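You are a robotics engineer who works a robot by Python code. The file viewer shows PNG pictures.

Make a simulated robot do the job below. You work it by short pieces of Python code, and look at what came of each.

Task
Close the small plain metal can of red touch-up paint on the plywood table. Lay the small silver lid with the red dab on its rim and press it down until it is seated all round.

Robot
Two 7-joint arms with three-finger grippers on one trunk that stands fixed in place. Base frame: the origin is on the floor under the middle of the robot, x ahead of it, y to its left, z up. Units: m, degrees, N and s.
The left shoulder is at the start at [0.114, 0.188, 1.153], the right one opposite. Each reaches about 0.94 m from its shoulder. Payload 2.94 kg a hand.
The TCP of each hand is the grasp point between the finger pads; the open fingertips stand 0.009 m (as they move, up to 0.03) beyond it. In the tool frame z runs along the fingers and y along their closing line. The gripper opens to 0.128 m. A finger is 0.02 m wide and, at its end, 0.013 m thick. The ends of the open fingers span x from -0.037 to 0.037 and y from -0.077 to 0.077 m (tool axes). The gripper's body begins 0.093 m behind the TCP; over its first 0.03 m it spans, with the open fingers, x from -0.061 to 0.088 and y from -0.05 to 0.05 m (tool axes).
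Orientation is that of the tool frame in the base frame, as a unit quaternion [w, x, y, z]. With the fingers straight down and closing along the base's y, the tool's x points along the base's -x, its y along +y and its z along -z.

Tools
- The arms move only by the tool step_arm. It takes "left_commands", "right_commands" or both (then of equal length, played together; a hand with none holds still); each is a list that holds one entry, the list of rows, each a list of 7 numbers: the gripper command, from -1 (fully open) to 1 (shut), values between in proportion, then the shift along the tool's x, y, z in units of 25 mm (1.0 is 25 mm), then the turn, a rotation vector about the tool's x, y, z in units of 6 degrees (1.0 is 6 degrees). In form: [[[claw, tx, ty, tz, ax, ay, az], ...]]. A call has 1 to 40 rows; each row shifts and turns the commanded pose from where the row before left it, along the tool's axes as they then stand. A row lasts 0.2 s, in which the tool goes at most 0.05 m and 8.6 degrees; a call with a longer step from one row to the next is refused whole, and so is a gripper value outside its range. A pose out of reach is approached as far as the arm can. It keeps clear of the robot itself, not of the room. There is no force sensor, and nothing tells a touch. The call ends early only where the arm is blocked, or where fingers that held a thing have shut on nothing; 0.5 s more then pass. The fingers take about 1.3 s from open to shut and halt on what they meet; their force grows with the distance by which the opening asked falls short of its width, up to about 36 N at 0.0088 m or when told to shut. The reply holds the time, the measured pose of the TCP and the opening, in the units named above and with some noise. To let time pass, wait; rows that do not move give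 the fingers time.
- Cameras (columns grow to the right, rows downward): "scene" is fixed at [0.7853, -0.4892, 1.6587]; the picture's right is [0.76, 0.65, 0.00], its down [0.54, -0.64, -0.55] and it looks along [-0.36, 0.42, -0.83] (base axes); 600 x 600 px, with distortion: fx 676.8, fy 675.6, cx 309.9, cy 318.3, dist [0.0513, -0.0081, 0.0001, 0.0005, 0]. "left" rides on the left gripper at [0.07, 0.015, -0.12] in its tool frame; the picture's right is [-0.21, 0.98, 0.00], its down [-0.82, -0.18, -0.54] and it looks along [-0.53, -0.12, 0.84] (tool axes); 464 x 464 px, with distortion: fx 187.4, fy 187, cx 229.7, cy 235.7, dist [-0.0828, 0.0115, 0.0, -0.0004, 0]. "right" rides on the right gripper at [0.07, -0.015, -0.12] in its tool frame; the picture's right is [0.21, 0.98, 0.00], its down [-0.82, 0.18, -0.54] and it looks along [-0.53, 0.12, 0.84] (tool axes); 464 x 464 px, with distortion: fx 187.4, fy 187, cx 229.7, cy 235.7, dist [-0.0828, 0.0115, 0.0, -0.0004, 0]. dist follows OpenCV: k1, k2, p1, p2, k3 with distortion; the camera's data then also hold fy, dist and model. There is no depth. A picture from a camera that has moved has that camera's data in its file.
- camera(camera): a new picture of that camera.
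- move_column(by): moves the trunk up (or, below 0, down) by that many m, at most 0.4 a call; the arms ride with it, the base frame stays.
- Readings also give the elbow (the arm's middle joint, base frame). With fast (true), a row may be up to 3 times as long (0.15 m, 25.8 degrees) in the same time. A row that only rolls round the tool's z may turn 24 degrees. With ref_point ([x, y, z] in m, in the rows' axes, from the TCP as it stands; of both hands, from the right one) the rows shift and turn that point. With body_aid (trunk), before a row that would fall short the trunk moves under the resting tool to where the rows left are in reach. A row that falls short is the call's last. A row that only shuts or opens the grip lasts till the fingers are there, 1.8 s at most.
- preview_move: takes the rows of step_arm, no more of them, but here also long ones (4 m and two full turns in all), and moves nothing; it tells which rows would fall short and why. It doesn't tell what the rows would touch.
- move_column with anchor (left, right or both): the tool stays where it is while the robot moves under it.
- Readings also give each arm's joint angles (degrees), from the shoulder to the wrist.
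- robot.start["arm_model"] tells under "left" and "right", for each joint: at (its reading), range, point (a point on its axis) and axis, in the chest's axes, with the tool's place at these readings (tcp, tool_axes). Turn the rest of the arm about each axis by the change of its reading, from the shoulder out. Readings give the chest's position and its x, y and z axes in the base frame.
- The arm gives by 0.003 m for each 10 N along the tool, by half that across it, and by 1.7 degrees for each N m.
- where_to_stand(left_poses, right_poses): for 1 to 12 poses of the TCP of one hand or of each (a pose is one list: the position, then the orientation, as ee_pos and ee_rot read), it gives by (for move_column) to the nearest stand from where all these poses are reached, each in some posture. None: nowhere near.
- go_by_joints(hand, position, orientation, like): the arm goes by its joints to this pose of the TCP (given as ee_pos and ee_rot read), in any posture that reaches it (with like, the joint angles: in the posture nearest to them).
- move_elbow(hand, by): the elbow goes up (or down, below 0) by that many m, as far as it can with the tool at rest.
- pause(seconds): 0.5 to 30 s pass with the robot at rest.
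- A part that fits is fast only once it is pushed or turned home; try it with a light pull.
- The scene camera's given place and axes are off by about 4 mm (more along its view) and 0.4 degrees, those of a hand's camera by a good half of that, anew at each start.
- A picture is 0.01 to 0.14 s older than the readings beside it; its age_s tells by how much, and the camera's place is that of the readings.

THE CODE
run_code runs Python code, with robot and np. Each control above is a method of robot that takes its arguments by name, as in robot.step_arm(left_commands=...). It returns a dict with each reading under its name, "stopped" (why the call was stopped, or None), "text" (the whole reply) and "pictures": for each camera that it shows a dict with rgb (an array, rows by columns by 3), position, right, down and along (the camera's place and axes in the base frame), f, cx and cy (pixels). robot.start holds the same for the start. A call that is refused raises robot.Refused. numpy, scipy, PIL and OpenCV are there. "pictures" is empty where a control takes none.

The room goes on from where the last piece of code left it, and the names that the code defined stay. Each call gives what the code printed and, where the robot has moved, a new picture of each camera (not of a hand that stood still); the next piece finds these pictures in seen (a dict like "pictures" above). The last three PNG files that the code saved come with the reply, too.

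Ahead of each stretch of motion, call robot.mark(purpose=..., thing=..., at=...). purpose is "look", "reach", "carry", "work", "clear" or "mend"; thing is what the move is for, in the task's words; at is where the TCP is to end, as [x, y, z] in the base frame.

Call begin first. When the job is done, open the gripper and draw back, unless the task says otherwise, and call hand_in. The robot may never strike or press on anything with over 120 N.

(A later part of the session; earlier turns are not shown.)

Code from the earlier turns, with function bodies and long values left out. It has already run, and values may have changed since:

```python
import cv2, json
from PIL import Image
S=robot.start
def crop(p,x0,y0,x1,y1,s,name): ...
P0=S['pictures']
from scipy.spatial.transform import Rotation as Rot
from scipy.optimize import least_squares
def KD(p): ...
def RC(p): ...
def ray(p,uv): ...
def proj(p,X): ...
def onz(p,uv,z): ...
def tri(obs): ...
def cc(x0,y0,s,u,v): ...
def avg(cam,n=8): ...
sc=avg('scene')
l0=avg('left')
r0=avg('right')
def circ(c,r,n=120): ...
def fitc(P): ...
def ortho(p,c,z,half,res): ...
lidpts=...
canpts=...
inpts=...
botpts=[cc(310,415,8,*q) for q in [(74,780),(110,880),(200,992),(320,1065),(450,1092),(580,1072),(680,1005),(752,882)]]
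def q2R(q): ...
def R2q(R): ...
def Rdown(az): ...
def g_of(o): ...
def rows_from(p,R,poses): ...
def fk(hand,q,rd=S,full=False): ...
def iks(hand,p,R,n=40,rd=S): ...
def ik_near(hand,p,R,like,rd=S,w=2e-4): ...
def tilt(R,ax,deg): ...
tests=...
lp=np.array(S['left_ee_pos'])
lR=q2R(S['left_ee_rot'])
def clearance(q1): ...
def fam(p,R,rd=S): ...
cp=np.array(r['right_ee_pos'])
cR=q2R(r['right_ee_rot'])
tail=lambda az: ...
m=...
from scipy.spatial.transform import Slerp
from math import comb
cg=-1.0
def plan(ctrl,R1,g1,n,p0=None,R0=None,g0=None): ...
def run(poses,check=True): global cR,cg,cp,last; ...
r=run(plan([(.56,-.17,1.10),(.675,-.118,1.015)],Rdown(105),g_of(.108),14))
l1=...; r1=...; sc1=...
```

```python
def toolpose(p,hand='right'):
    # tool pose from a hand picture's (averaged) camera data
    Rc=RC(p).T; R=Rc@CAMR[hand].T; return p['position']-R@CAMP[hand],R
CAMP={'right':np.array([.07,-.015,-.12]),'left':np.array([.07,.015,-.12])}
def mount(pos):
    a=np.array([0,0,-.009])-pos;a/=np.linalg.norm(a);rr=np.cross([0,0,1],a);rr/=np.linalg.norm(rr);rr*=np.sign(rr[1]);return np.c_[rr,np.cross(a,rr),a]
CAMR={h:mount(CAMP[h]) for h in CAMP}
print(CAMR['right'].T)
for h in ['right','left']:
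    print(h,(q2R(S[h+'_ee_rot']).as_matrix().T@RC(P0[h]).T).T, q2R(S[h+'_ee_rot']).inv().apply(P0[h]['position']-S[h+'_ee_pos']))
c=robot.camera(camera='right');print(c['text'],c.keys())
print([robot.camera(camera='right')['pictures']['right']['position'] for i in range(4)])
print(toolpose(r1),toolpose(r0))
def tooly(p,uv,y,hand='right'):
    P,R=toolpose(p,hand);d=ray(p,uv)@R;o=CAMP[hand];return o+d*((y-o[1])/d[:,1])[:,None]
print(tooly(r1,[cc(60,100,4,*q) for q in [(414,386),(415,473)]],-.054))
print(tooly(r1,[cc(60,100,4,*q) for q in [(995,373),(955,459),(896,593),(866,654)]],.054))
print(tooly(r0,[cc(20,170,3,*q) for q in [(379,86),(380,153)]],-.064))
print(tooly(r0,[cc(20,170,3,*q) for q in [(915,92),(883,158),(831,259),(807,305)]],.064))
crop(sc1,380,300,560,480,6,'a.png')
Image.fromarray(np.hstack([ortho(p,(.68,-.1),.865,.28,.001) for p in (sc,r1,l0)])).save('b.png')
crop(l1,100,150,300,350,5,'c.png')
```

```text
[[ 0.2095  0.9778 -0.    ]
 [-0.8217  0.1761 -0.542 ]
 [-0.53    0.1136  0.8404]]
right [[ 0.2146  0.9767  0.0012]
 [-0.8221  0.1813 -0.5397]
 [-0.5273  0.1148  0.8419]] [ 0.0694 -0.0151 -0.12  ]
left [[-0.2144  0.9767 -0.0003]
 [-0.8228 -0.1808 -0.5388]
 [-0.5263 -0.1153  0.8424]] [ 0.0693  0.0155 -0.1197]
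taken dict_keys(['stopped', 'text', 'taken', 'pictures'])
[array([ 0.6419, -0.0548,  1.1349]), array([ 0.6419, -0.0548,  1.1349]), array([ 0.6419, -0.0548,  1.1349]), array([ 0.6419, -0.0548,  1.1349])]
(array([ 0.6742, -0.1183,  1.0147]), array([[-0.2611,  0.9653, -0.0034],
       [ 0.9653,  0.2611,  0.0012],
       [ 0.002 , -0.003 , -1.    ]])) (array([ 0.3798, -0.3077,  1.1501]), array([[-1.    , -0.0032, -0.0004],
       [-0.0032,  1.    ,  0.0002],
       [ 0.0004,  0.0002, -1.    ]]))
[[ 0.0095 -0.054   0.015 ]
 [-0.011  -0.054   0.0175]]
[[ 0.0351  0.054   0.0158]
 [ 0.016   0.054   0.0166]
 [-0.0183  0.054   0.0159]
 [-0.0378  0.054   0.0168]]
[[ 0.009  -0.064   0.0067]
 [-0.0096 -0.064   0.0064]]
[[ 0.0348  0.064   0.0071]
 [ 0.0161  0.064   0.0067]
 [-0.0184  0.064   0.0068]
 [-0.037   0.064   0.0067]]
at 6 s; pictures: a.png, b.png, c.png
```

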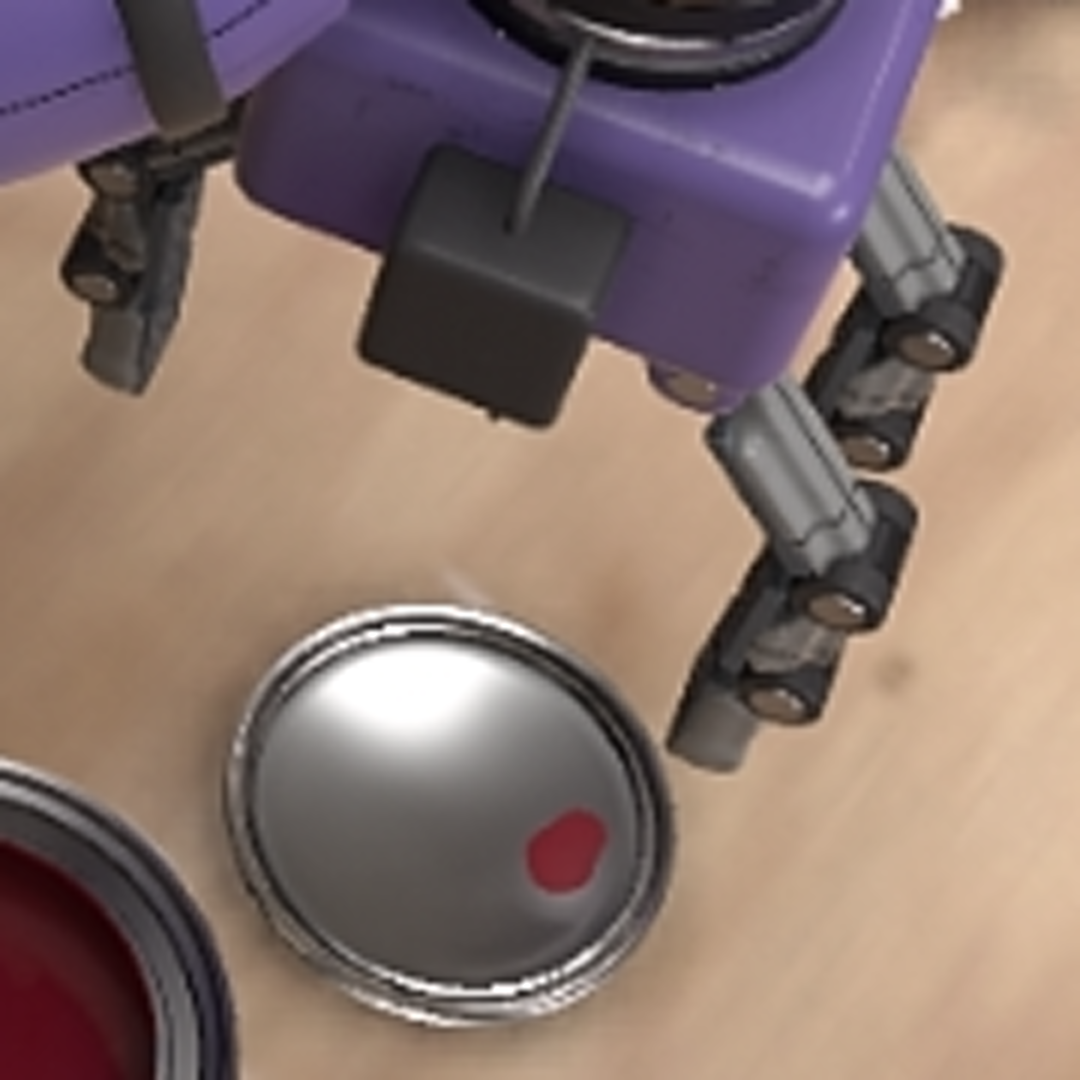

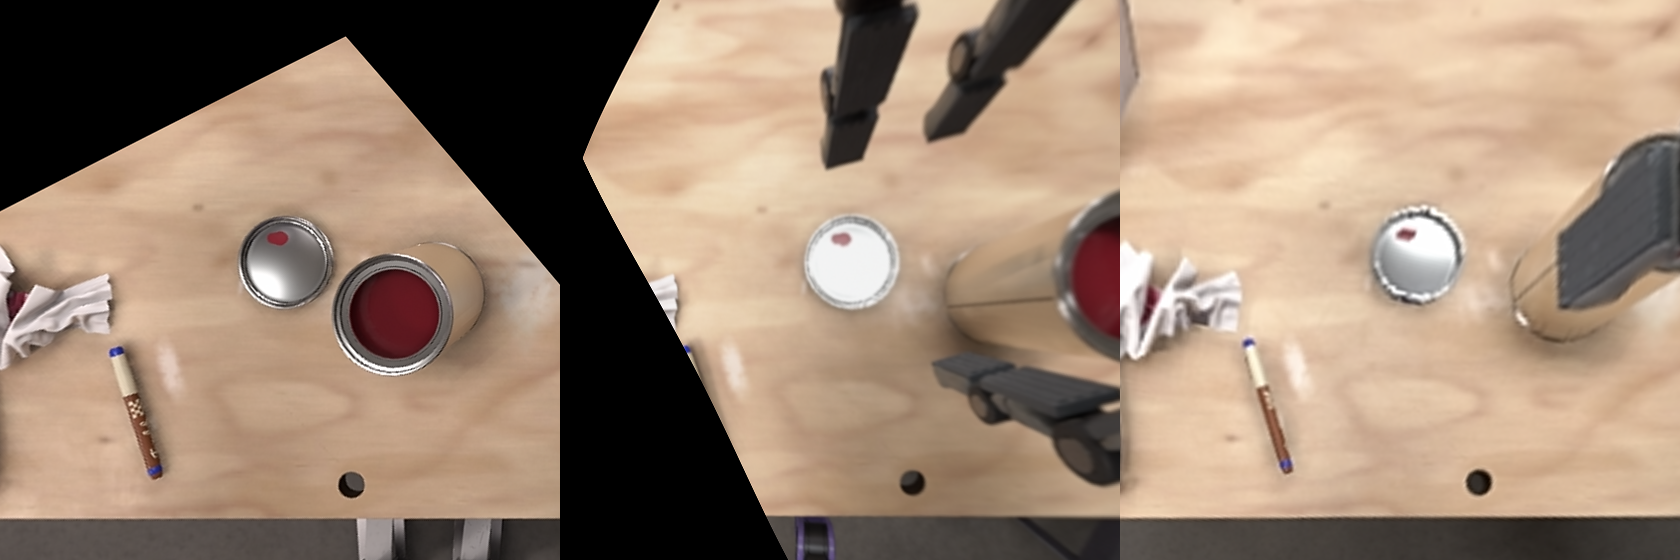

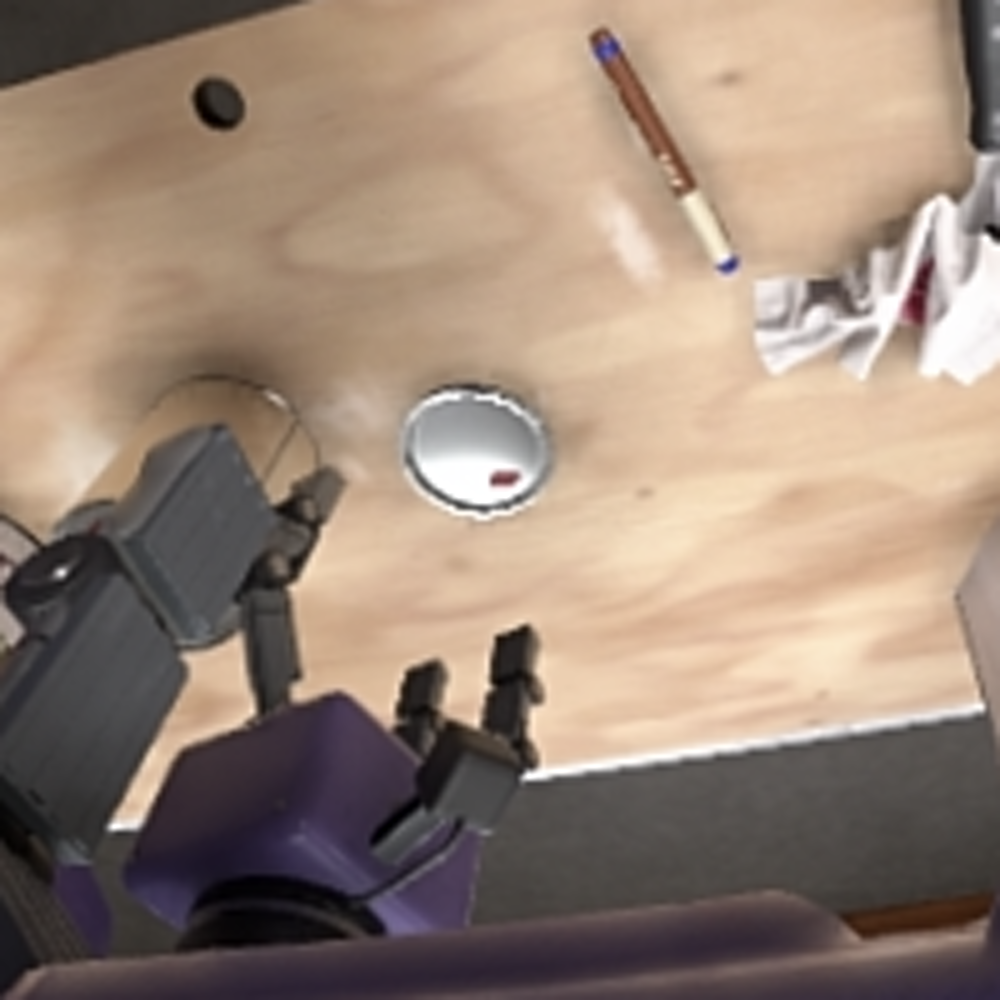

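```python
CAMP={'right':np.array([.0695,-.01526,-.12]),'left':np.array([.0695,.01526,-.12])}
def mount(pos):
    a=np.array([-.5268,-np.sign(pos[1])*.1155,.842]);a/=np.linalg.norm(a);rr=np.cross([0,0,1],a);rr/=np.linalg.norm(rr);rr*=np.sign(rr[1]);return np.c_[rr,np.cross(a,rr),a]
CAMR={h:mount(CAMP[h]) for h in CAMP}
for p in (sc,sc1):p['cam']='scene'
for p in (r0,r1):p['cam']='right'
for p in (l0,l1):p['cam']='left'
CAL={k:np.zeros(6) for k in ['scene','right','left']}
def cor(p,cal=None,extra=None):
    c=(cal or CAL)[p['cam']]
    if extra is not None: c=c+extra
    q=dict(p);Rc=RC(p).T
    q['position']=p['position']+Rc@c[:3];R2=Rc@Rot.from_rotvec(c[3:]).as_matrix()
    q['right'],q['down'],q['along']=R2.T;return q
from scipy.ndimage import gaussian_filter as gf, binary_erosion, shift as ndshift
OC=(.70,-.08);OH=.36;ORS=.001
def feat(p,z):
    n=int(2*OH/ORS); g=(np.arange(n)-(n-1)/2)*ORS
    X=np.stack([OC[0]-g[:,None]+0*g[None,:],OC[1]-g[None,:]+0*g[:,None],np.full((n,n),z)],-1)
    uv=proj(p,X.reshape(-1,3)).reshape(n,n,2).astype(np.float32)
    im=cv2.remap(p['rgbf'].astype(np.float32),uv[...,0],uv[...,1],cv2.INTER_CUBIC).clip(0,300)+1
    front=((X-p['position'])@p['along'])/np.linalg.norm(X-p['position'],axis=-1)>.55
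    rb=im[...,0]/im[...,2];rg=im[...,0]/im[...,1]
    m=(im[...,0]>120)&(rb>1.12)&(rb<1.8)&(rg<1.4)&(X[...,0]>.45)&front
    # mask can and lid silhouettes
    for c,r,zs in [((.666,-.255),.06,np.linspace(z,.985,25)),((.698,-.111),.055,[z,z+.008])]:
        for zz in zs:
            t=(zz-p['position'][2])/(z-p['position'][2]);Y=p['position']+(X-p['position'])*t
            m&=np.hypot(Y[...,0]-c[0],Y[...,1]-c[1])>r
    m=binary_erosion(m,iterations=6)
    f=np.log(im[...,1]);w=m.astype(float)
    f=gf(f*w,2.0)/(gf(w,2.0)+1e-6)-gf(f*w,7)/(gf(w,7)+1e-6)
    return (f*w).astype(np.float32),m,X
def match(pa,pb,z,h=22,step=22):
    A=cor(pa);B=cor(pb);fa,ma,X=feat(A,z);fb,mb,_=feat(B,z);out=[];n=len(fa);s=12
    for i in range(h+s,n-h-s,step):
        for j in range(h+s,n-h-s,step):
            sl=(slice(i-h,i+h+1),slice(j-h,j+h+1))
            if not(ma[sl].all() and mb[sl].all()):continue
            cc_=cv2.matchTemplate(fb[i-h-s:i+h+s+1,j-h-s:j+h+s+1],fa[sl],cv2.TM_CCOEFF_NORMED)
            a,b=np.unravel_index(cc_.argmax(),cc_.shape)
            if cc_[a,b]<.88 or min(a,b)<1 or max(a,b)>2*s-1:continue
            c=cc_[a-1:a+2,b-1:b+2].astype(float)
            g=np.array([c[2,1]-c[0,1],c[1,2]-c[1,0]])/2;xy=(c[2,2]+c[0,0]-c[0,2]-c[2,0])/4
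            H=-np.array([[c[2,1]+c[0,1]-2*c[1,1],xy],[xy,c[1,2]+c[1,0]-2*c[1,1]]])
            if np.linalg.eigvalsh(H)[0]<=1e-4:continue
            d=np.array([a-s,b-s])+np.linalg.solve(H,g)
            C=np.linalg.inv(H)*(1.005-c[1,1])*.25+np.eye(2)*.04
            W=np.linalg.cholesky(np.linalg.inv(C)).T/ORS
            Xb=X[i,j]-np.r_[d*ORS,0]
            out.append((proj(A,X[i,j])[0],proj(B,Xb)[0],W))
    print('matches',len(out))
    return (pa,pb,np.array([o[0] for o in out]),np.array([o[1] for o in out]),np.array([o[2] for o in out]))
ZT=.866
pairs=[(sc,r1),(sc,l0),(sc,r0),(r1,l0),(r1,r0)]
FO=[ # picture, picture giving the tool pose, hand, opening, (x,side), pixel
 (r1,r1,'right',.108,[(.01,-1),(-.01,-1),(.037,1),(.017,1),(-.017,1),(-.037,1)],[cc(60,100,4,*q) for q in [(414,386),(415,473),(995,373),(955,459),(896,593),(866,654)]]),
 (r0,r0,'right',.128,[(.01,-1),(-.01,-1),(.037,1),(.017,1),(-.017,1),(-.037,1)],[cc(20,170,3,*q) for q in [(379,86),(380,153),(915,92),(883,158),(831,259),(807,305)]]),
 (sc,r0,'right',.128,[(-.01,-1),(-.037,1),(-.017,1),(.017,1)],[cc(0,140,5,*q) for q in [(326,851),(937,514),(868,466),(751,379)]]),
 (sc,l0,'left',.128,[(.037,1),(.017,1),(-.017,1),(-.037,1)],[cc(350,0,6,*q) for q in [(463,221),(551,266),(711,340),(806,386)]]),
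 (sc1,r1,'right',.108,[(-.01,-1),(-.037,1)],[cc(380,300,6,*q) for q in [(141,394),(667,750)]])]
def bundle(M,FO):
    global CAL,ZT,TIP,EX
    ops=sorted({f[3] for f in FO});hp=[]
    for m in M:
        for p in m[:2]:
            if p['cam']!='scene' and not any(p is q for q in hp):hp.append(p)
    def un(x):
        cal={'scene':x[:6],'right':x[6:12],'left':x[12:18]};tip=dict(zip(ops,x[19:19+len(ops)]))
        ex={id(p):x[19+len(ops)+6*i:25+len(ops)+6*i] for i,p in enumerate(hp)};return cal,x[18],tip,ex
    def f(x,v=False):
        cal,z,tip,ex=un(x);C=lambda p:cor(p,cal,ex.get(id(p)))
        res=[x[:6]/[.003,.003,.005,.005,.005,.005],x[6:12]/[.0016,.0016,.0025,.003,.003,.003],x[12:18]/[.0016,.0016,.0025,.003,.003,.003],[(tip[.128]-.0085)/.0006]]
        res+=[e/[.0003,.0003,.0003,.001,.001,.001] for e in ex.values()]
        for pa,pb,ua,ub,W in M:
            if len(ua)==0:continue
            d=(onz(C(pa),ua,z)-onz(C(pb),ub,z))[:,:2];e=np.einsum('nij,nj->ni',W,d).ravel()
            if v:print('pair',pa['cam'],pb['cam'],len(ua),np.round(np.median(abs(e)),2),np.round(np.median(abs(d),0)*1000,2))
            res.append(e/np.sqrt(1+abs(e)/2)*.6)
        for p,pt,h,o,xs,uv in FO:
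            P,R=toolpose(pt,h);X=np.array([P+R@[a,s*o/2,tip[o]] for a,s in xs]);e=proj(cor(p,cal),X)-np.array(uv)
            if v:print('fing',p['cam'],h,o,np.round(e,1).tolist())
            res.append(e.ravel()/.8)
        return np.concatenate(res)
    x0=np.r_[CAL['scene'],CAL['right'],CAL['left'],ZT,[.012]*len(ops),np.zeros(6*len(hp))]
    s=least_squares(f,x0,x_scale=.001,diff_step=None);f(s.x,True);CAL,ZT,TIP,EX=un(s.x)
    sd=np.sqrt(np.diag(np.linalg.inv(s.jac.T@s.jac)));print(CAL,'ZT',ZT,sd[18],TIP)
for it in range(2):
    M=[match(a,b,ZT) for a,b in pairs];bundle(M,FO)
```

```text
matches 73
matches 135
matches 55
matches 104
matches 31
pair scene right 73 0.27 [0.13 0.33]
pair scene left 135 0.22 [0.11 0.22]
pair scene right 55 0.35 [0.22 0.5 ]
pair right left 104 0.32 [0.2  0.28]
pair right right 31 0.33 [0.21 1.01]
fing right right 0.108 [[0.6, -0.2], [-0.5, 0.5], [-0.2, -0.8], [-0.3, 0.5], [-0.5, -0.3], [-0.5, 0.7]]
fing right right 0.128 [[0.5, -0.7], [0.5, 0.6], [-0.1, -1.2], [-1.0, -0.0], [-0.6, -0.6], [-1.2, 0.4]]
fing scene right 0.128 [[-0.1, 0.1], [0.0, 0.2], [-0.2, -0.2], [-0.1, 0.5]]
fing scene left 0.128 [[0.3, -0.1], [0.8, -0.5], [0.7, -0.4], [0.9, -0.5]]
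fing scene right 0.108 [[-0.1, -0.1], [-0.8, -0.6]]
{'scene': array([ 0.0005,  0.0046, -0.0011,  0.0012, -0.0024,  0.0005]), 'right': array([-0.0002, -0.0009, -0.0007,  0.0011,  0.0035,  0.0007]), 'left': array([ 0.002 , -0.0044,  0.0009,  0.0006,  0.0041,  0.004 ])} ZT 0.8599523554048143 0.0008083704541629776 {0.108: np.float64(0.01681150541650351), 0.128: np.float64(0.00799800161986434)}
matches 78
matches 143
matches 60
matches 118
matches 31
pair scene right 78 0.26 [0.13 0.3 ]
pair scene left 143 0.26 [0.1  0.25]
pair scene right 60 0.27 [0.16 0.39]
pair right left 118 0.25 [0.15 0.23]
pair right right 31 0.34 [0.2  0.82]
fing right right 0.108 [[0.6, -0.2], [-0.5, 0.5], [-0.2, -0.8], [-0.4, 0.5], [-0.5, -0.3], [-0.6, 0.7]]
fing right right 0.128 [[0.5, -0.7], [0.5, 0.5], [-0.1, -1.2], [-1.0, -0.0], [-0.7, -0.6], [-1.2, 0.4]]
fing scene right 0.128 [[-0.1, 0.1], [0.0, 0.2], [-0.2, -0.2], [-0.1, 0.5]]
fing scene left 0.128 [[0.3, -0.1], [0.8, -0.5], [0.7, -0.4], [0.9, -0.5]]
fing scene right 0.108 [[-0.1, -0.1], [-0.7, -0.5]]
{'scene': array([ 0.0005,  0.0046, -0.0011,  0.0012, -0.0024,  0.0005]), 'right': array([-0.0002, -0.0008, -0.0007,  0.0012,  0.0034,  0.0007]), 'left': array([ 0.0021, -0.0045,  0.0009,  0.0005,  0.004 ,  0.004 ])} ZT 0.8599664922117274 0.0008074436382019641 {0.108: np.float64(0.016788996291005134), 0.128: np.float64(0.007993262144647323)}
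at 6 s; pictures: none, as the robot has not moved
```

```python
def Cx(p): return cor(p,CAL,EX.get(id(p)))
print('dab',tri([(Cx(sc),cc(405,390,11,762,572)),(Cx(l0),cc(100,200,7,706,320)),(Cx(r0),cc(180,230,7,627,391)),(Cx(r1),cc(60,100,4,817,323))]))
lid_r1=[cc(60,100,4,*q) for q in [(755,177),(820,197),(865,243),(881,305),(858,378),(805,425),(742,440),(678,421),(632,374),(616,315),(637,243),(690,194)]]
can_r1=[cc(60,100,4,*q) for q in [(297,745),(320,695),(375,666),(440,660),(510,672),(575,706),(612,750),(623,790),(610,830),(320,810)]]
in_r1=[cc(60,100,4,*q) for q in [(346,745),(365,708),(430,687),(500,696),(555,730),(580,780),(558,820),(375,800)]]
bot_r1=[cc(60,100,4,*q) for q in [(432,505),(470,481),(520,473),(570,487),(610,518),(636,558)]]
def fit3(obs,z0):
    def f(x): return np.concatenate([np.linalg.norm(onz(Cx(p),uv,x[2])[:,:2]-x[:2],axis=1)-x[3] for p,uv in obs])
    s=least_squares(f,[*onz(Cx(obs[0][0]),obs[0][1],z0).mean(0),.045],x_scale=.001);return s.x,round(np.std(s.fun),5)
print('lid',fit3([(sc,lidpts),(r1,lid_r1)],.868))
print('can',fit3([(sc,canpts),(r1,can_r1)],.98))
print('in',fit3([(sc,inpts),(r1,in_r1)],.98))
print('bot',fit3([(sc,botpts),(r1,bot_r1)],.86))
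LID=fit3([(sc,lidpts),(r1,lid_r1)],.868)[0];CAN=fit3([(sc,inpts),(r1,in_r1)],.98)[0]
def oview(p,c,z,rs,half=.065,res=.0002):
    im=np.ascontiguousarray(ortho(Cx(p),c,z,half,res));n=len(im)
    for r in rs:
        for a in np.arange(0,360,6): cv2.circle(im,(int(round((n-1)/2+r/res*np.cos(np.radians(a)))),int(round((n-1)/2+r/res*np.sin(np.radians(a))))),1,(0,255,0),-1)
    return im
Image.fromarray(np.hstack([oview(p,LID[:2],LID[2],[LID[3],.039]) for p in (sc,r1)])).save('a.png')
Image.fromarray(np.hstack([oview(p,CAN[:2],CAN[2],[CAN[3],.046,.052]) for p in (sc,r1)])).save('b.png')
```

```text
dab (array([ 0.7227, -0.101 ,  0.8606]), [array([-0. ,  0.5]), array([-0. , -0.1]), array([0.2, 0.1]), array([-0.2,  0.1])])
lid (array([ 0.6989, -0.1104,  0.8653,  0.0474]), np.float64(0.00048))
can (array([ 0.6669, -0.2559,  0.9784,  0.0523]), np.float64(0.00048))
in (array([ 0.667 , -0.256 ,  0.9735,  0.0382]), np.float64(0.00063))
bot (array([ 0.6676, -0.2563,  0.8638,  0.0516]), np.float64(0.00066))
at 6 s; pictures: a.png, b.png
```

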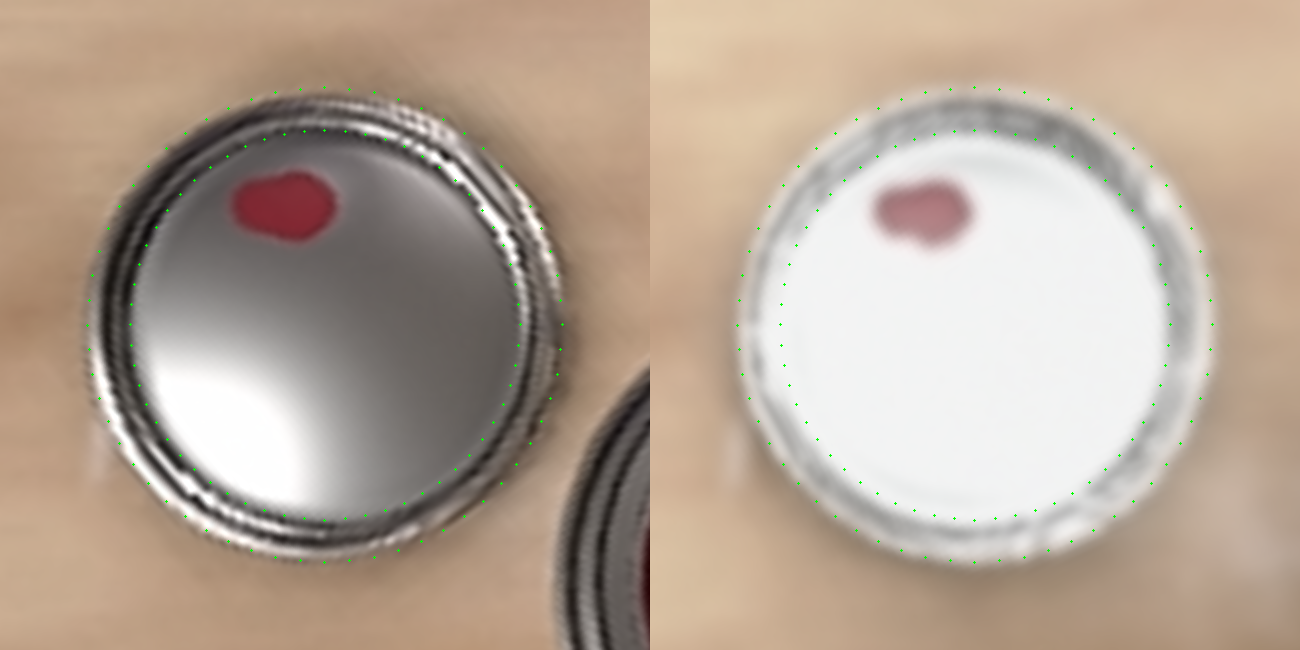

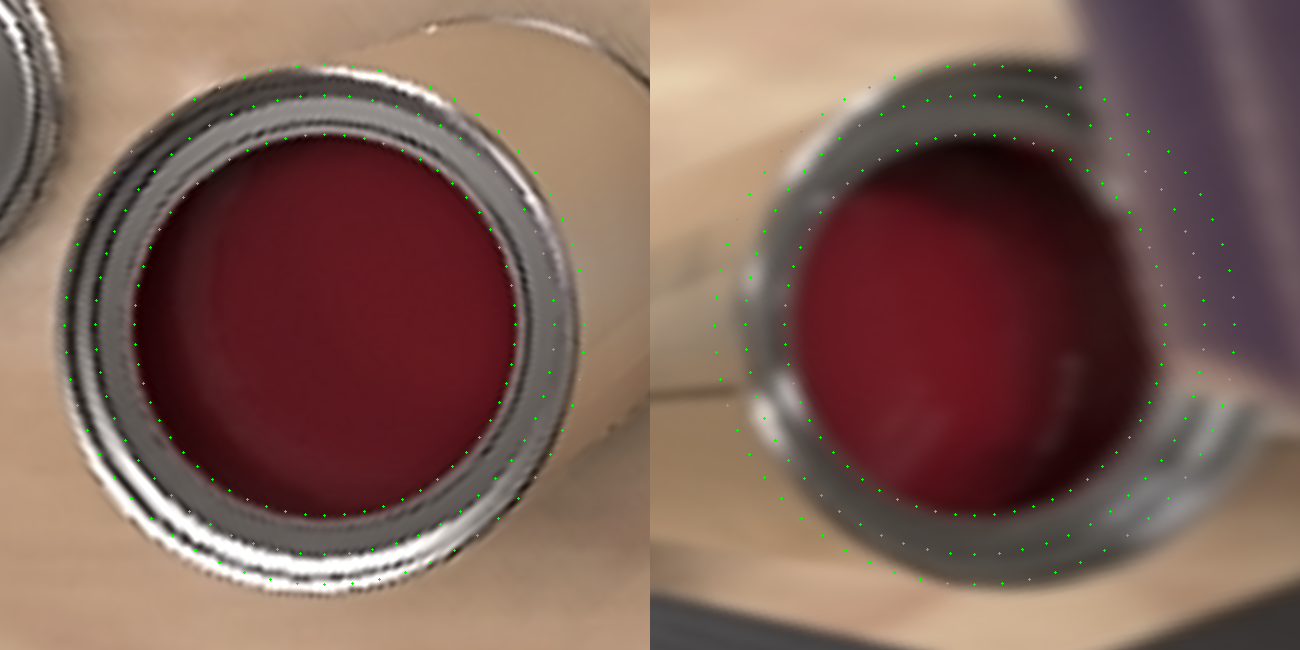

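```python
GP=np.array([.6978,-.1106,.8848])
robot.mark(purpose="reach",thing="small silver lid with the red dab",at=list(map(float,GP)))
r=run(plan([(GP[0],GP[1],.97),(GP[0],GP[1],.94),GP],Rdown(105),g_of(.108),9))
if r:
    rd2=r;sc2=avg('scene');r2=avg('right');l2=avg('left');sc2['cam']='scene';r2['cam']='right';l2['cam']='left'
    print(toolpose(r2))
    crop(r2,100,110,380,330,5,'a.png');crop(sc2,370,340,550,500,6,'b.png');crop(l2,130,190,270,330,7,'c.png')
```

```text
stopped None t 7.9 cmd [ 0.6978 -0.1106  0.8848] meas [0.6989, -0.1105, 0.8857] d(mm) [1.1 0.1 0.9] rot err [ 0.    0.   -0.05] open 0.108 [86.8, 39.1, -51.9, 64.5, 67.8, -91.7, 114.1] [0.0438, -0.0007, 1.24]
(array([ 0.6971, -0.1109,  0.8849]), array([[-0.2571,  0.9664, -0.0006],
       [ 0.9664,  0.2571, -0.0016],
       [-0.0014, -0.001 , -1.    ]]))
at 8 s; pictures: scene, right, a.png, b.png, c.png
```

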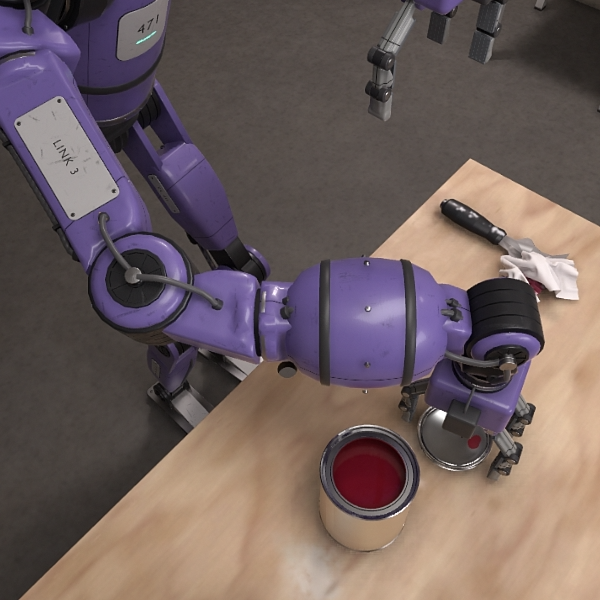

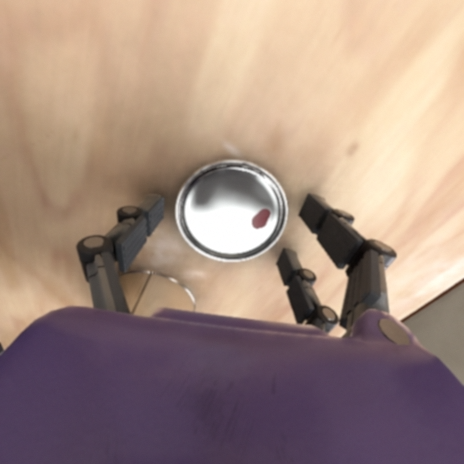

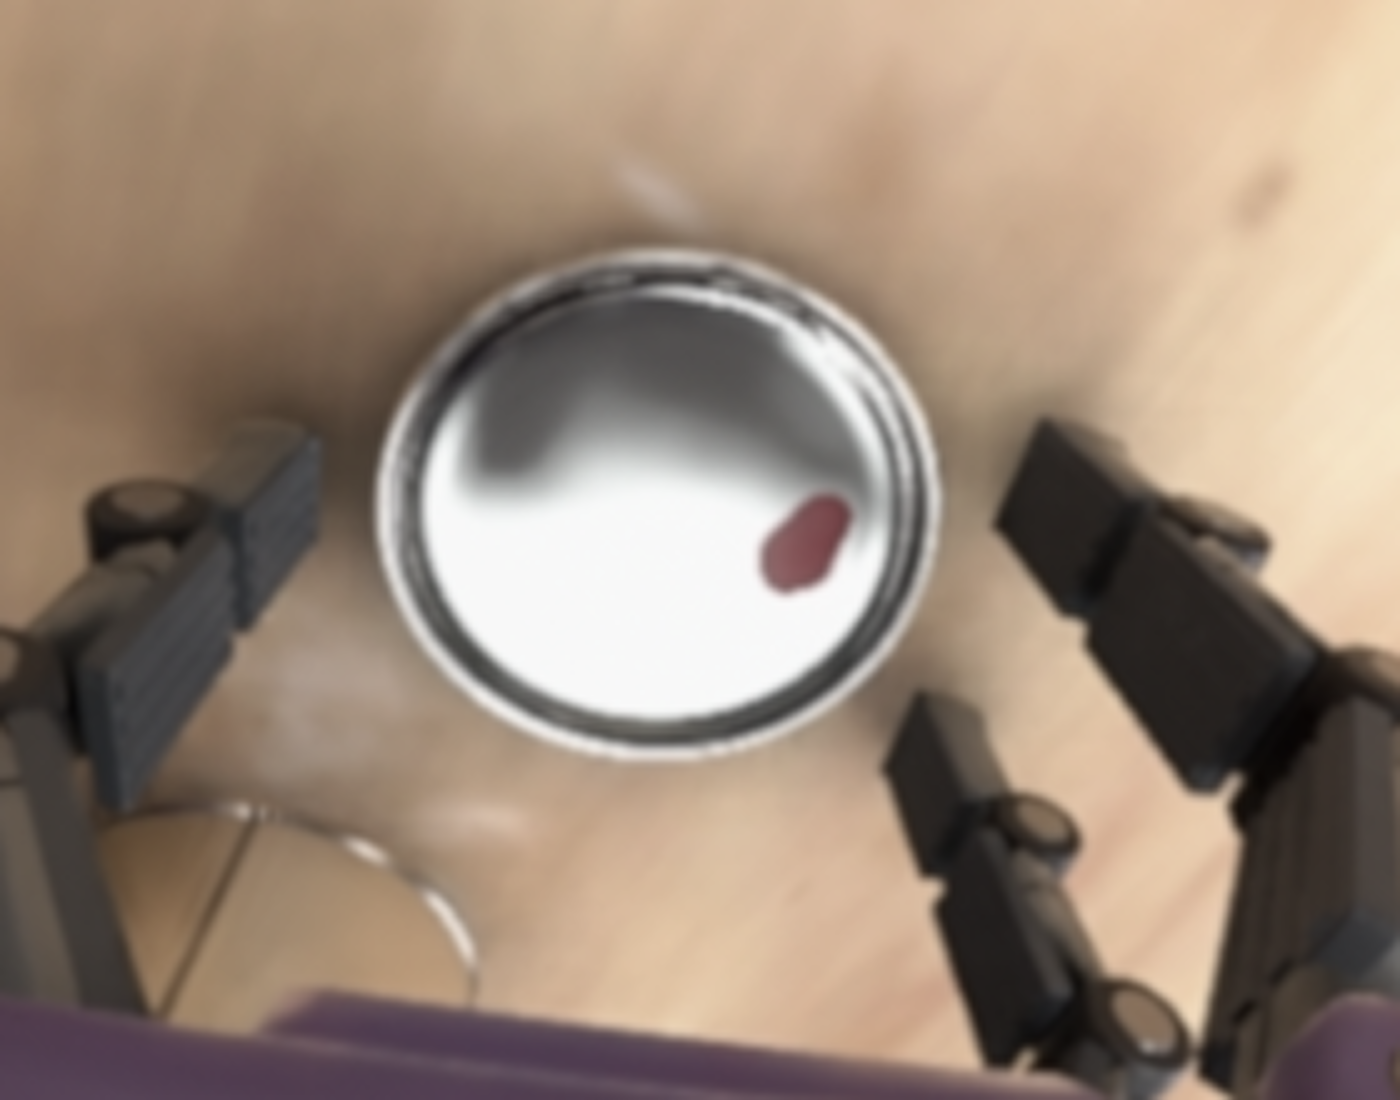

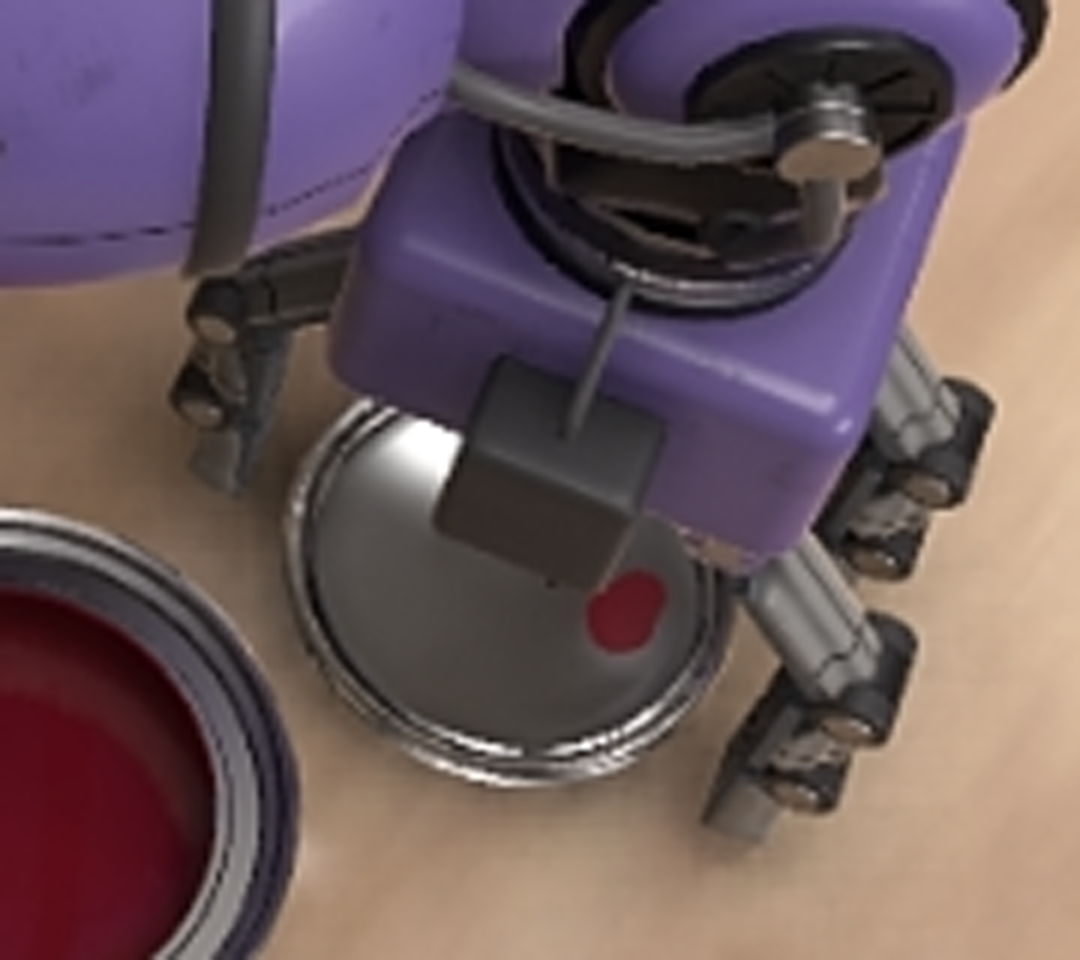

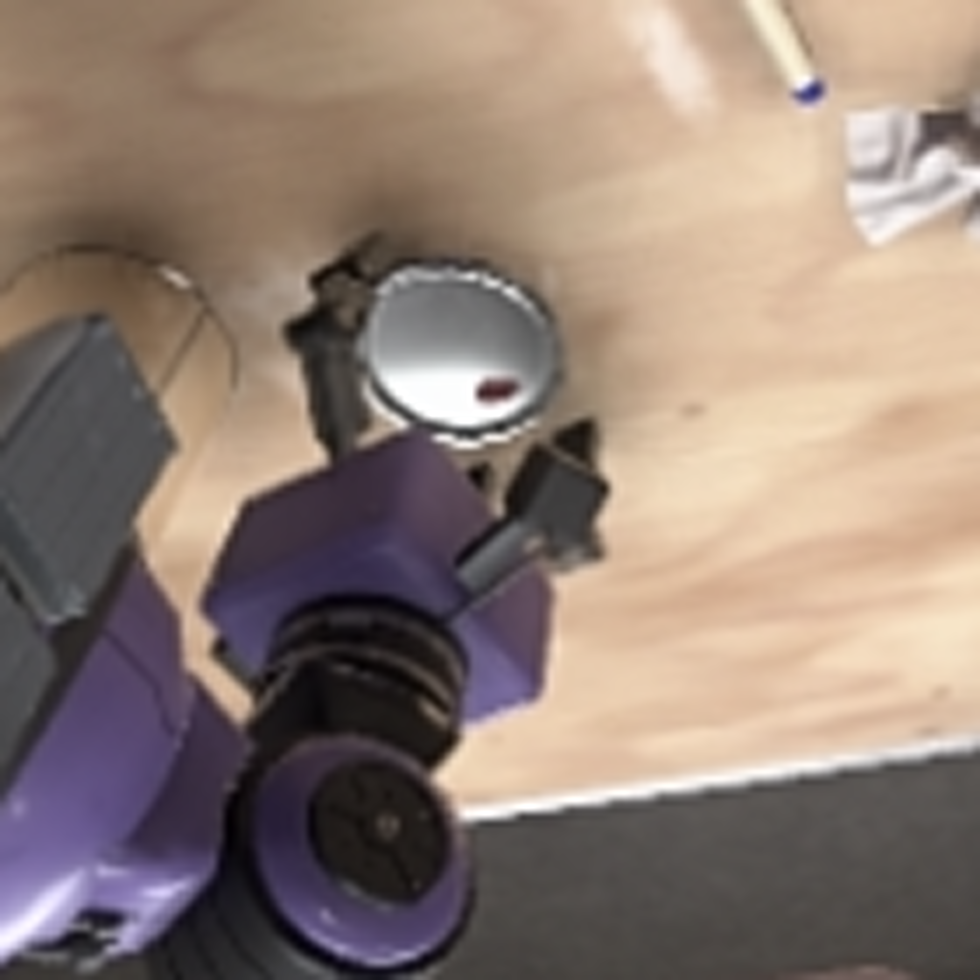

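```python
FO2=FO+[(sc2,r2,'right',.108,[(-.01,-1),(-.037,1)],[cc(370,340,6,*q) for q in [(239,495),(703,825)]])]
pairs2=pairs+[(sc,r2),(r1,r2)]
M=[match(a,b,ZT) for a,b in pairs2];bundle(M,FO2)
lid_r2=[cc(100,110,5,*q) for q in [(665,248),(790,275),(890,360),(940,495),(900,630),(790,727),(650,760),(510,725),(410,630),(376,510),(420,372),(530,280)]]
print('dab',tri([(Cx(sc),cc(405,390,11,762,572)),(Cx(r1),cc(60,100,4,817,323)),(Cx(r2),cc(100,110,5,805,543))]))
print('lid',fit3([(sc,lidpts),(r1,lid_r1),(r2,lid_r2)],.868),fit3([(sc,lidpts),(r2,lid_r2)],.868))
print('can',fit3([(sc,canpts),(r1,can_r1)],.98))
print('in',fit3([(sc,inpts),(r1,in_r1)],.98))
bot_r2=[cc(100,110,5,*q) for q in [(140,810),(200,804),(260,808),(320,825),(370,848),(430,893),(468,945),(477,985)]]
print('bot',fit3([(sc,botpts),(r1,bot_r1),(r2,bot_r2)],.86))
print(EX[id(r2)],EX[id(r1)],rd2['pictures'].keys())
```

```text
matches 78
matches 143
matches 60
matches 118
matches 32
matches 22
matches 20
pair scene right 78 0.27 [0.13 0.32]
pair scene left 143 0.25 [0.1  0.28]
pair scene right 60 0.28 [0.17 0.39]
pair right left 118 0.23 [0.15 0.26]
pair right right 32 0.33 [0.21 0.82]
pair scene right 22 0.3 [0.19 0.29]
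pair right right 20 0.24 [0.09 0.31]
fing right right 0.108 [[0.6, -0.2], [-0.5, 0.5], [-0.3, -0.7], [-0.4, 0.5], [-0.6, -0.3], [-0.6, 0.8]]
fing right right 0.128 [[0.5, -0.7], [0.5, 0.6], [-0.2, -1.1], [-1.1, 0.0], [-0.7, -0.6], [-1.3, 0.4]]
fing scene right 0.128 [[-0.1, 0.0], [0.1, 0.2], [-0.2, -0.2], [-0.0, 0.5]]
fing scene left 0.128 [[0.3, -0.1], [0.8, -0.5], [0.7, -0.4], [0.9, -0.5]]
fing scene right 0.108 [[-0.1, -0.1], [-0.8, -0.6]]
fing scene right 0.108 [[0.3, 0.2], [-0.5, -0.4]]
{'scene': array([ 0.0007,  0.0046, -0.0012,  0.0011, -0.0026,  0.0005]), 'right': array([-0.0001, -0.0008, -0.0008,  0.0016,  0.0034,  0.0005]), 'left': array([ 0.0022, -0.0048,  0.0008,  0.0007,  0.0043,  0.004 ])} ZT 0.859413181129654 0.0007370244785071792 {0.108: np.float64(0.01679366001934947), 0.128: np.float64(0.0079845952226058)}
dab (array([ 0.7225, -0.1005,  0.8608]), [array([0.1, 0. ]), array([-0.1, -0.1]), array([0.1, 0.1])])
lid (array([ 0.6988, -0.1103,  0.8649,  0.0474]), np.float64(0.00046)) (array([ 0.6989, -0.1104,  0.8649,  0.0473]), np.float64(0.00048))
can (array([ 0.6669, -0.2558,  0.9781,  0.0523]), np.float64(0.00049))
in (array([ 0.667 , -0.2559,  0.9732,  0.0382]), np.float64(0.00064))
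bot (array([ 0.6674, -0.2563,  0.8611,  0.0512]), np.float64(0.0007))
[ 0.      0.0002 -0.0003 -0.0003  0.     -0.0001] [ 0.0003  0.0002  0.0001 -0.0006  0.      0.0001] dict_keys([])
at 8 s; pictures: none, as the robot has not moved
```

```python
GP=np.array([.6978,-.1106,.8836])
robot.mark(purpose="reach",thing="small silver lid with the red dab",at=list(map(float,GP)))
R=Rdown(105)
r=run([(GP,R,g_of(.098)),(GP,R,g_of(.085)),(GP,R,g_of(.085))])
def snap(left=False):
    o=[]
    for c in ['scene','right']+(['left'] if left else []):
        p=avg(c);p['cam']=c;o.append(p)
    return o
sc3,r3=snap();print(toolpose(r3))
crop(r3,100,110,380,330,5,'a.png');crop(sc3,370,340,550,500,6,'b.png')
```

```text
stopped None t 8.9 cmd [ 0.6978 -0.1106  0.8836] meas [0.6988, -0.1129, 0.8851] d(mm) [ 1.  -2.3  1.5] rot err [ 0.    0.   -0.05] open 0.0892 [86.7, 39.1, -51.9, 64.5, 67.6, -91.6, 114.1] [0.0437, -0.0007, 1.24]
(array([ 0.6979, -0.111 ,  0.8845]), array([[-0.2583,  0.9661, -0.0002],
       [ 0.9661,  0.2583, -0.001 ],
       [-0.0009, -0.0004, -1.    ]]))
at 9 s; pictures: scene, right, a.png, b.png
```

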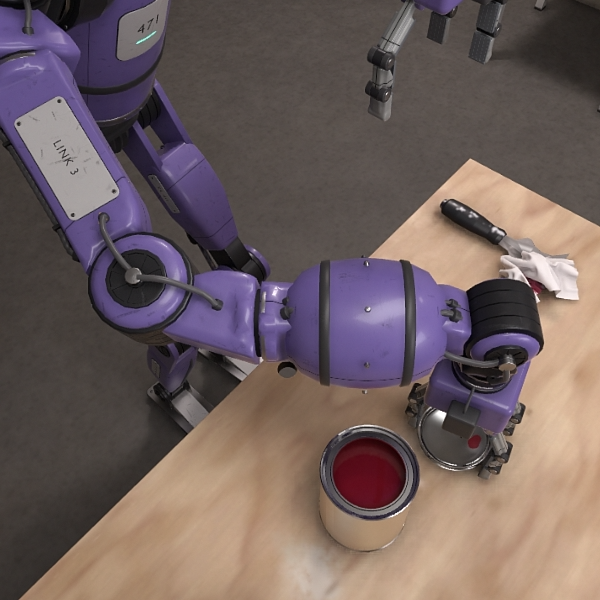

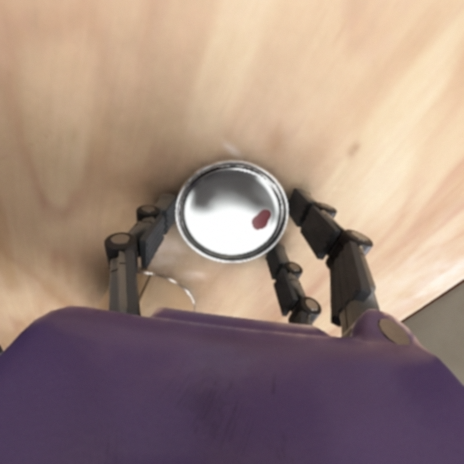

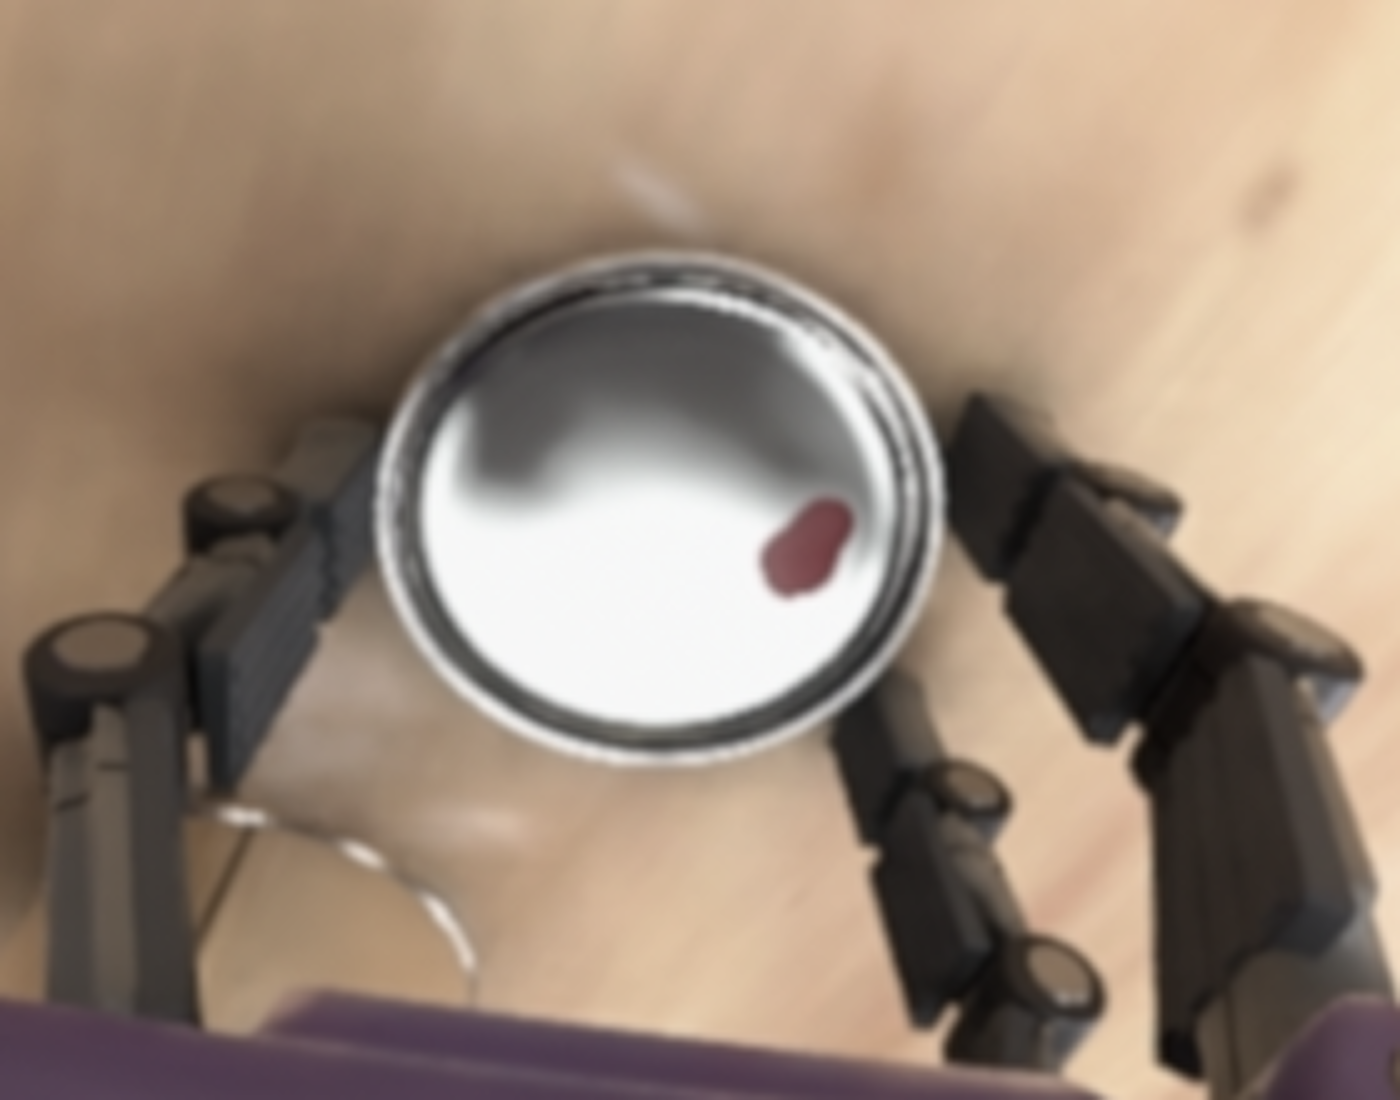

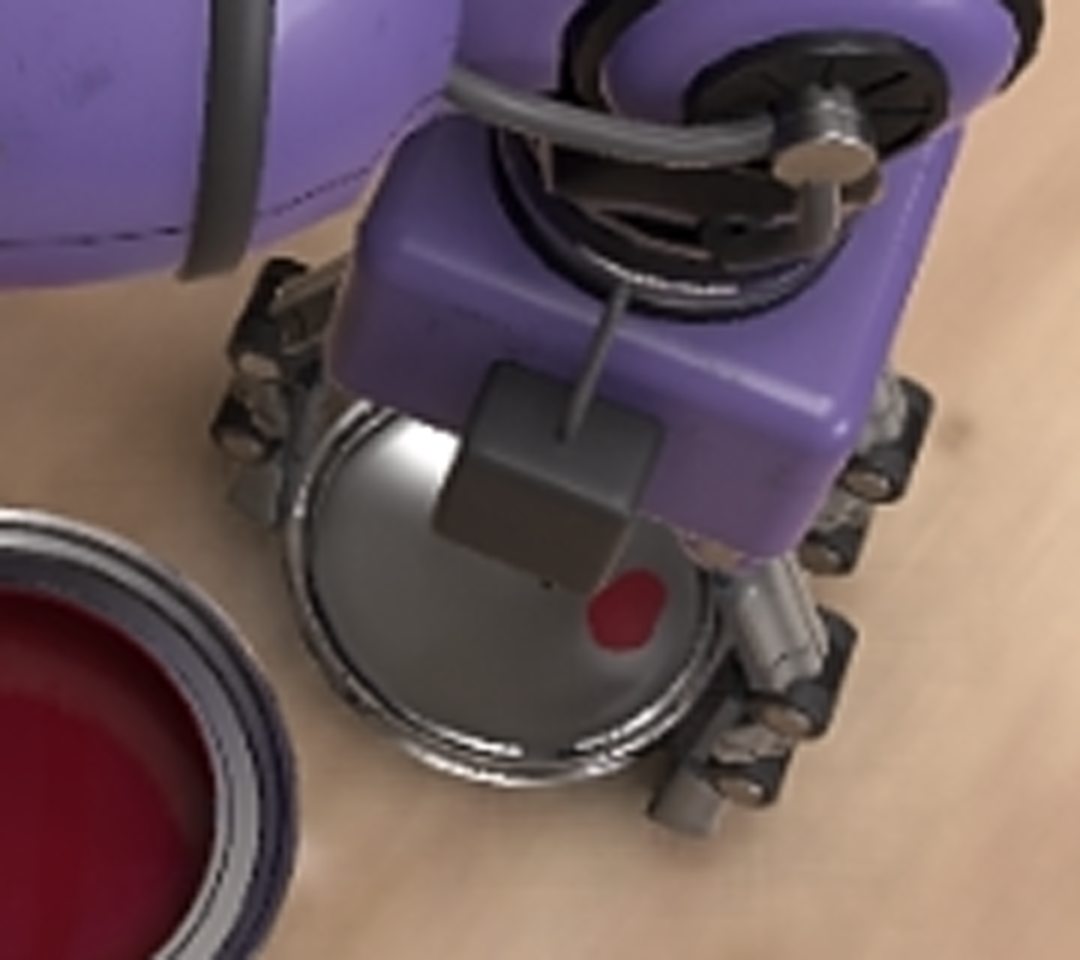

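```python
CANC=np.array([.667,-.2559]);OFF=np.array([.0012,.0003])
HP=np.r_[CANC-OFF,1.016]
robot.mark(purpose="carry",thing="small silver lid with the red dab",at=[float(HP[0]),float(HP[1]),1.003])
ps=plan([(GP[0],GP[1],1.0),(GP[0],GP[1]+.01,1.07),(HP[0],HP[1]+.01,1.06),HP],Rdown(105),cg,14)
for p,_,_ in ps: print(np.round([np.hypot(*(p[:2]+OFF-CANC))-.1,p[2]-.024-.980],3),end=' ')
ok=all((np.hypot(*(p[:2]+OFF-CANC))-.1>.012) or (p[2]-.024-.980>.0115) for p,_,_ in ps)
if ok:
    r=run(ps)
    if r:
        sc4,r4=snap();print(toolpose(r4))
        crop(r4,130,130,330,300,7,'a.png');crop(sc4,290,380,470,560,6,'b.png')
```

```text
[ 0.049 -0.111] [ 0.049 -0.096] [ 0.049 -0.077] [ 0.048 -0.055] [ 0.045 -0.031] [ 0.039 -0.005] [0.025 0.018] [0.004 0.034] [-0.021  0.041] [-0.046  0.042] [-0.067  0.038] [-0.085  0.03 ] [-0.096  0.021] [-0.1    0.012] stopped None t 12.1 cmd [ 0.6658 -0.2562  1.016 ] meas [0.6657, -0.258, 1.0169] d(mm) [-0.1 -1.8  0.9] rot err [ 0.    0.   -0.05] open 0.0892 [88.2, 62.1, -48.0, 79.1, 80.7, -100.0, 109.4] [0.0437, -0.0007, 1.2399]
(array([ 0.6651, -0.2571,  1.0157]), array([[-0.2582,  0.9661, -0.0014],
       [ 0.9661,  0.2582, -0.0019],
       [-0.0015, -0.0019, -1.    ]]))
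at 12 s; pictures: scene, right, a.png, b.png
```

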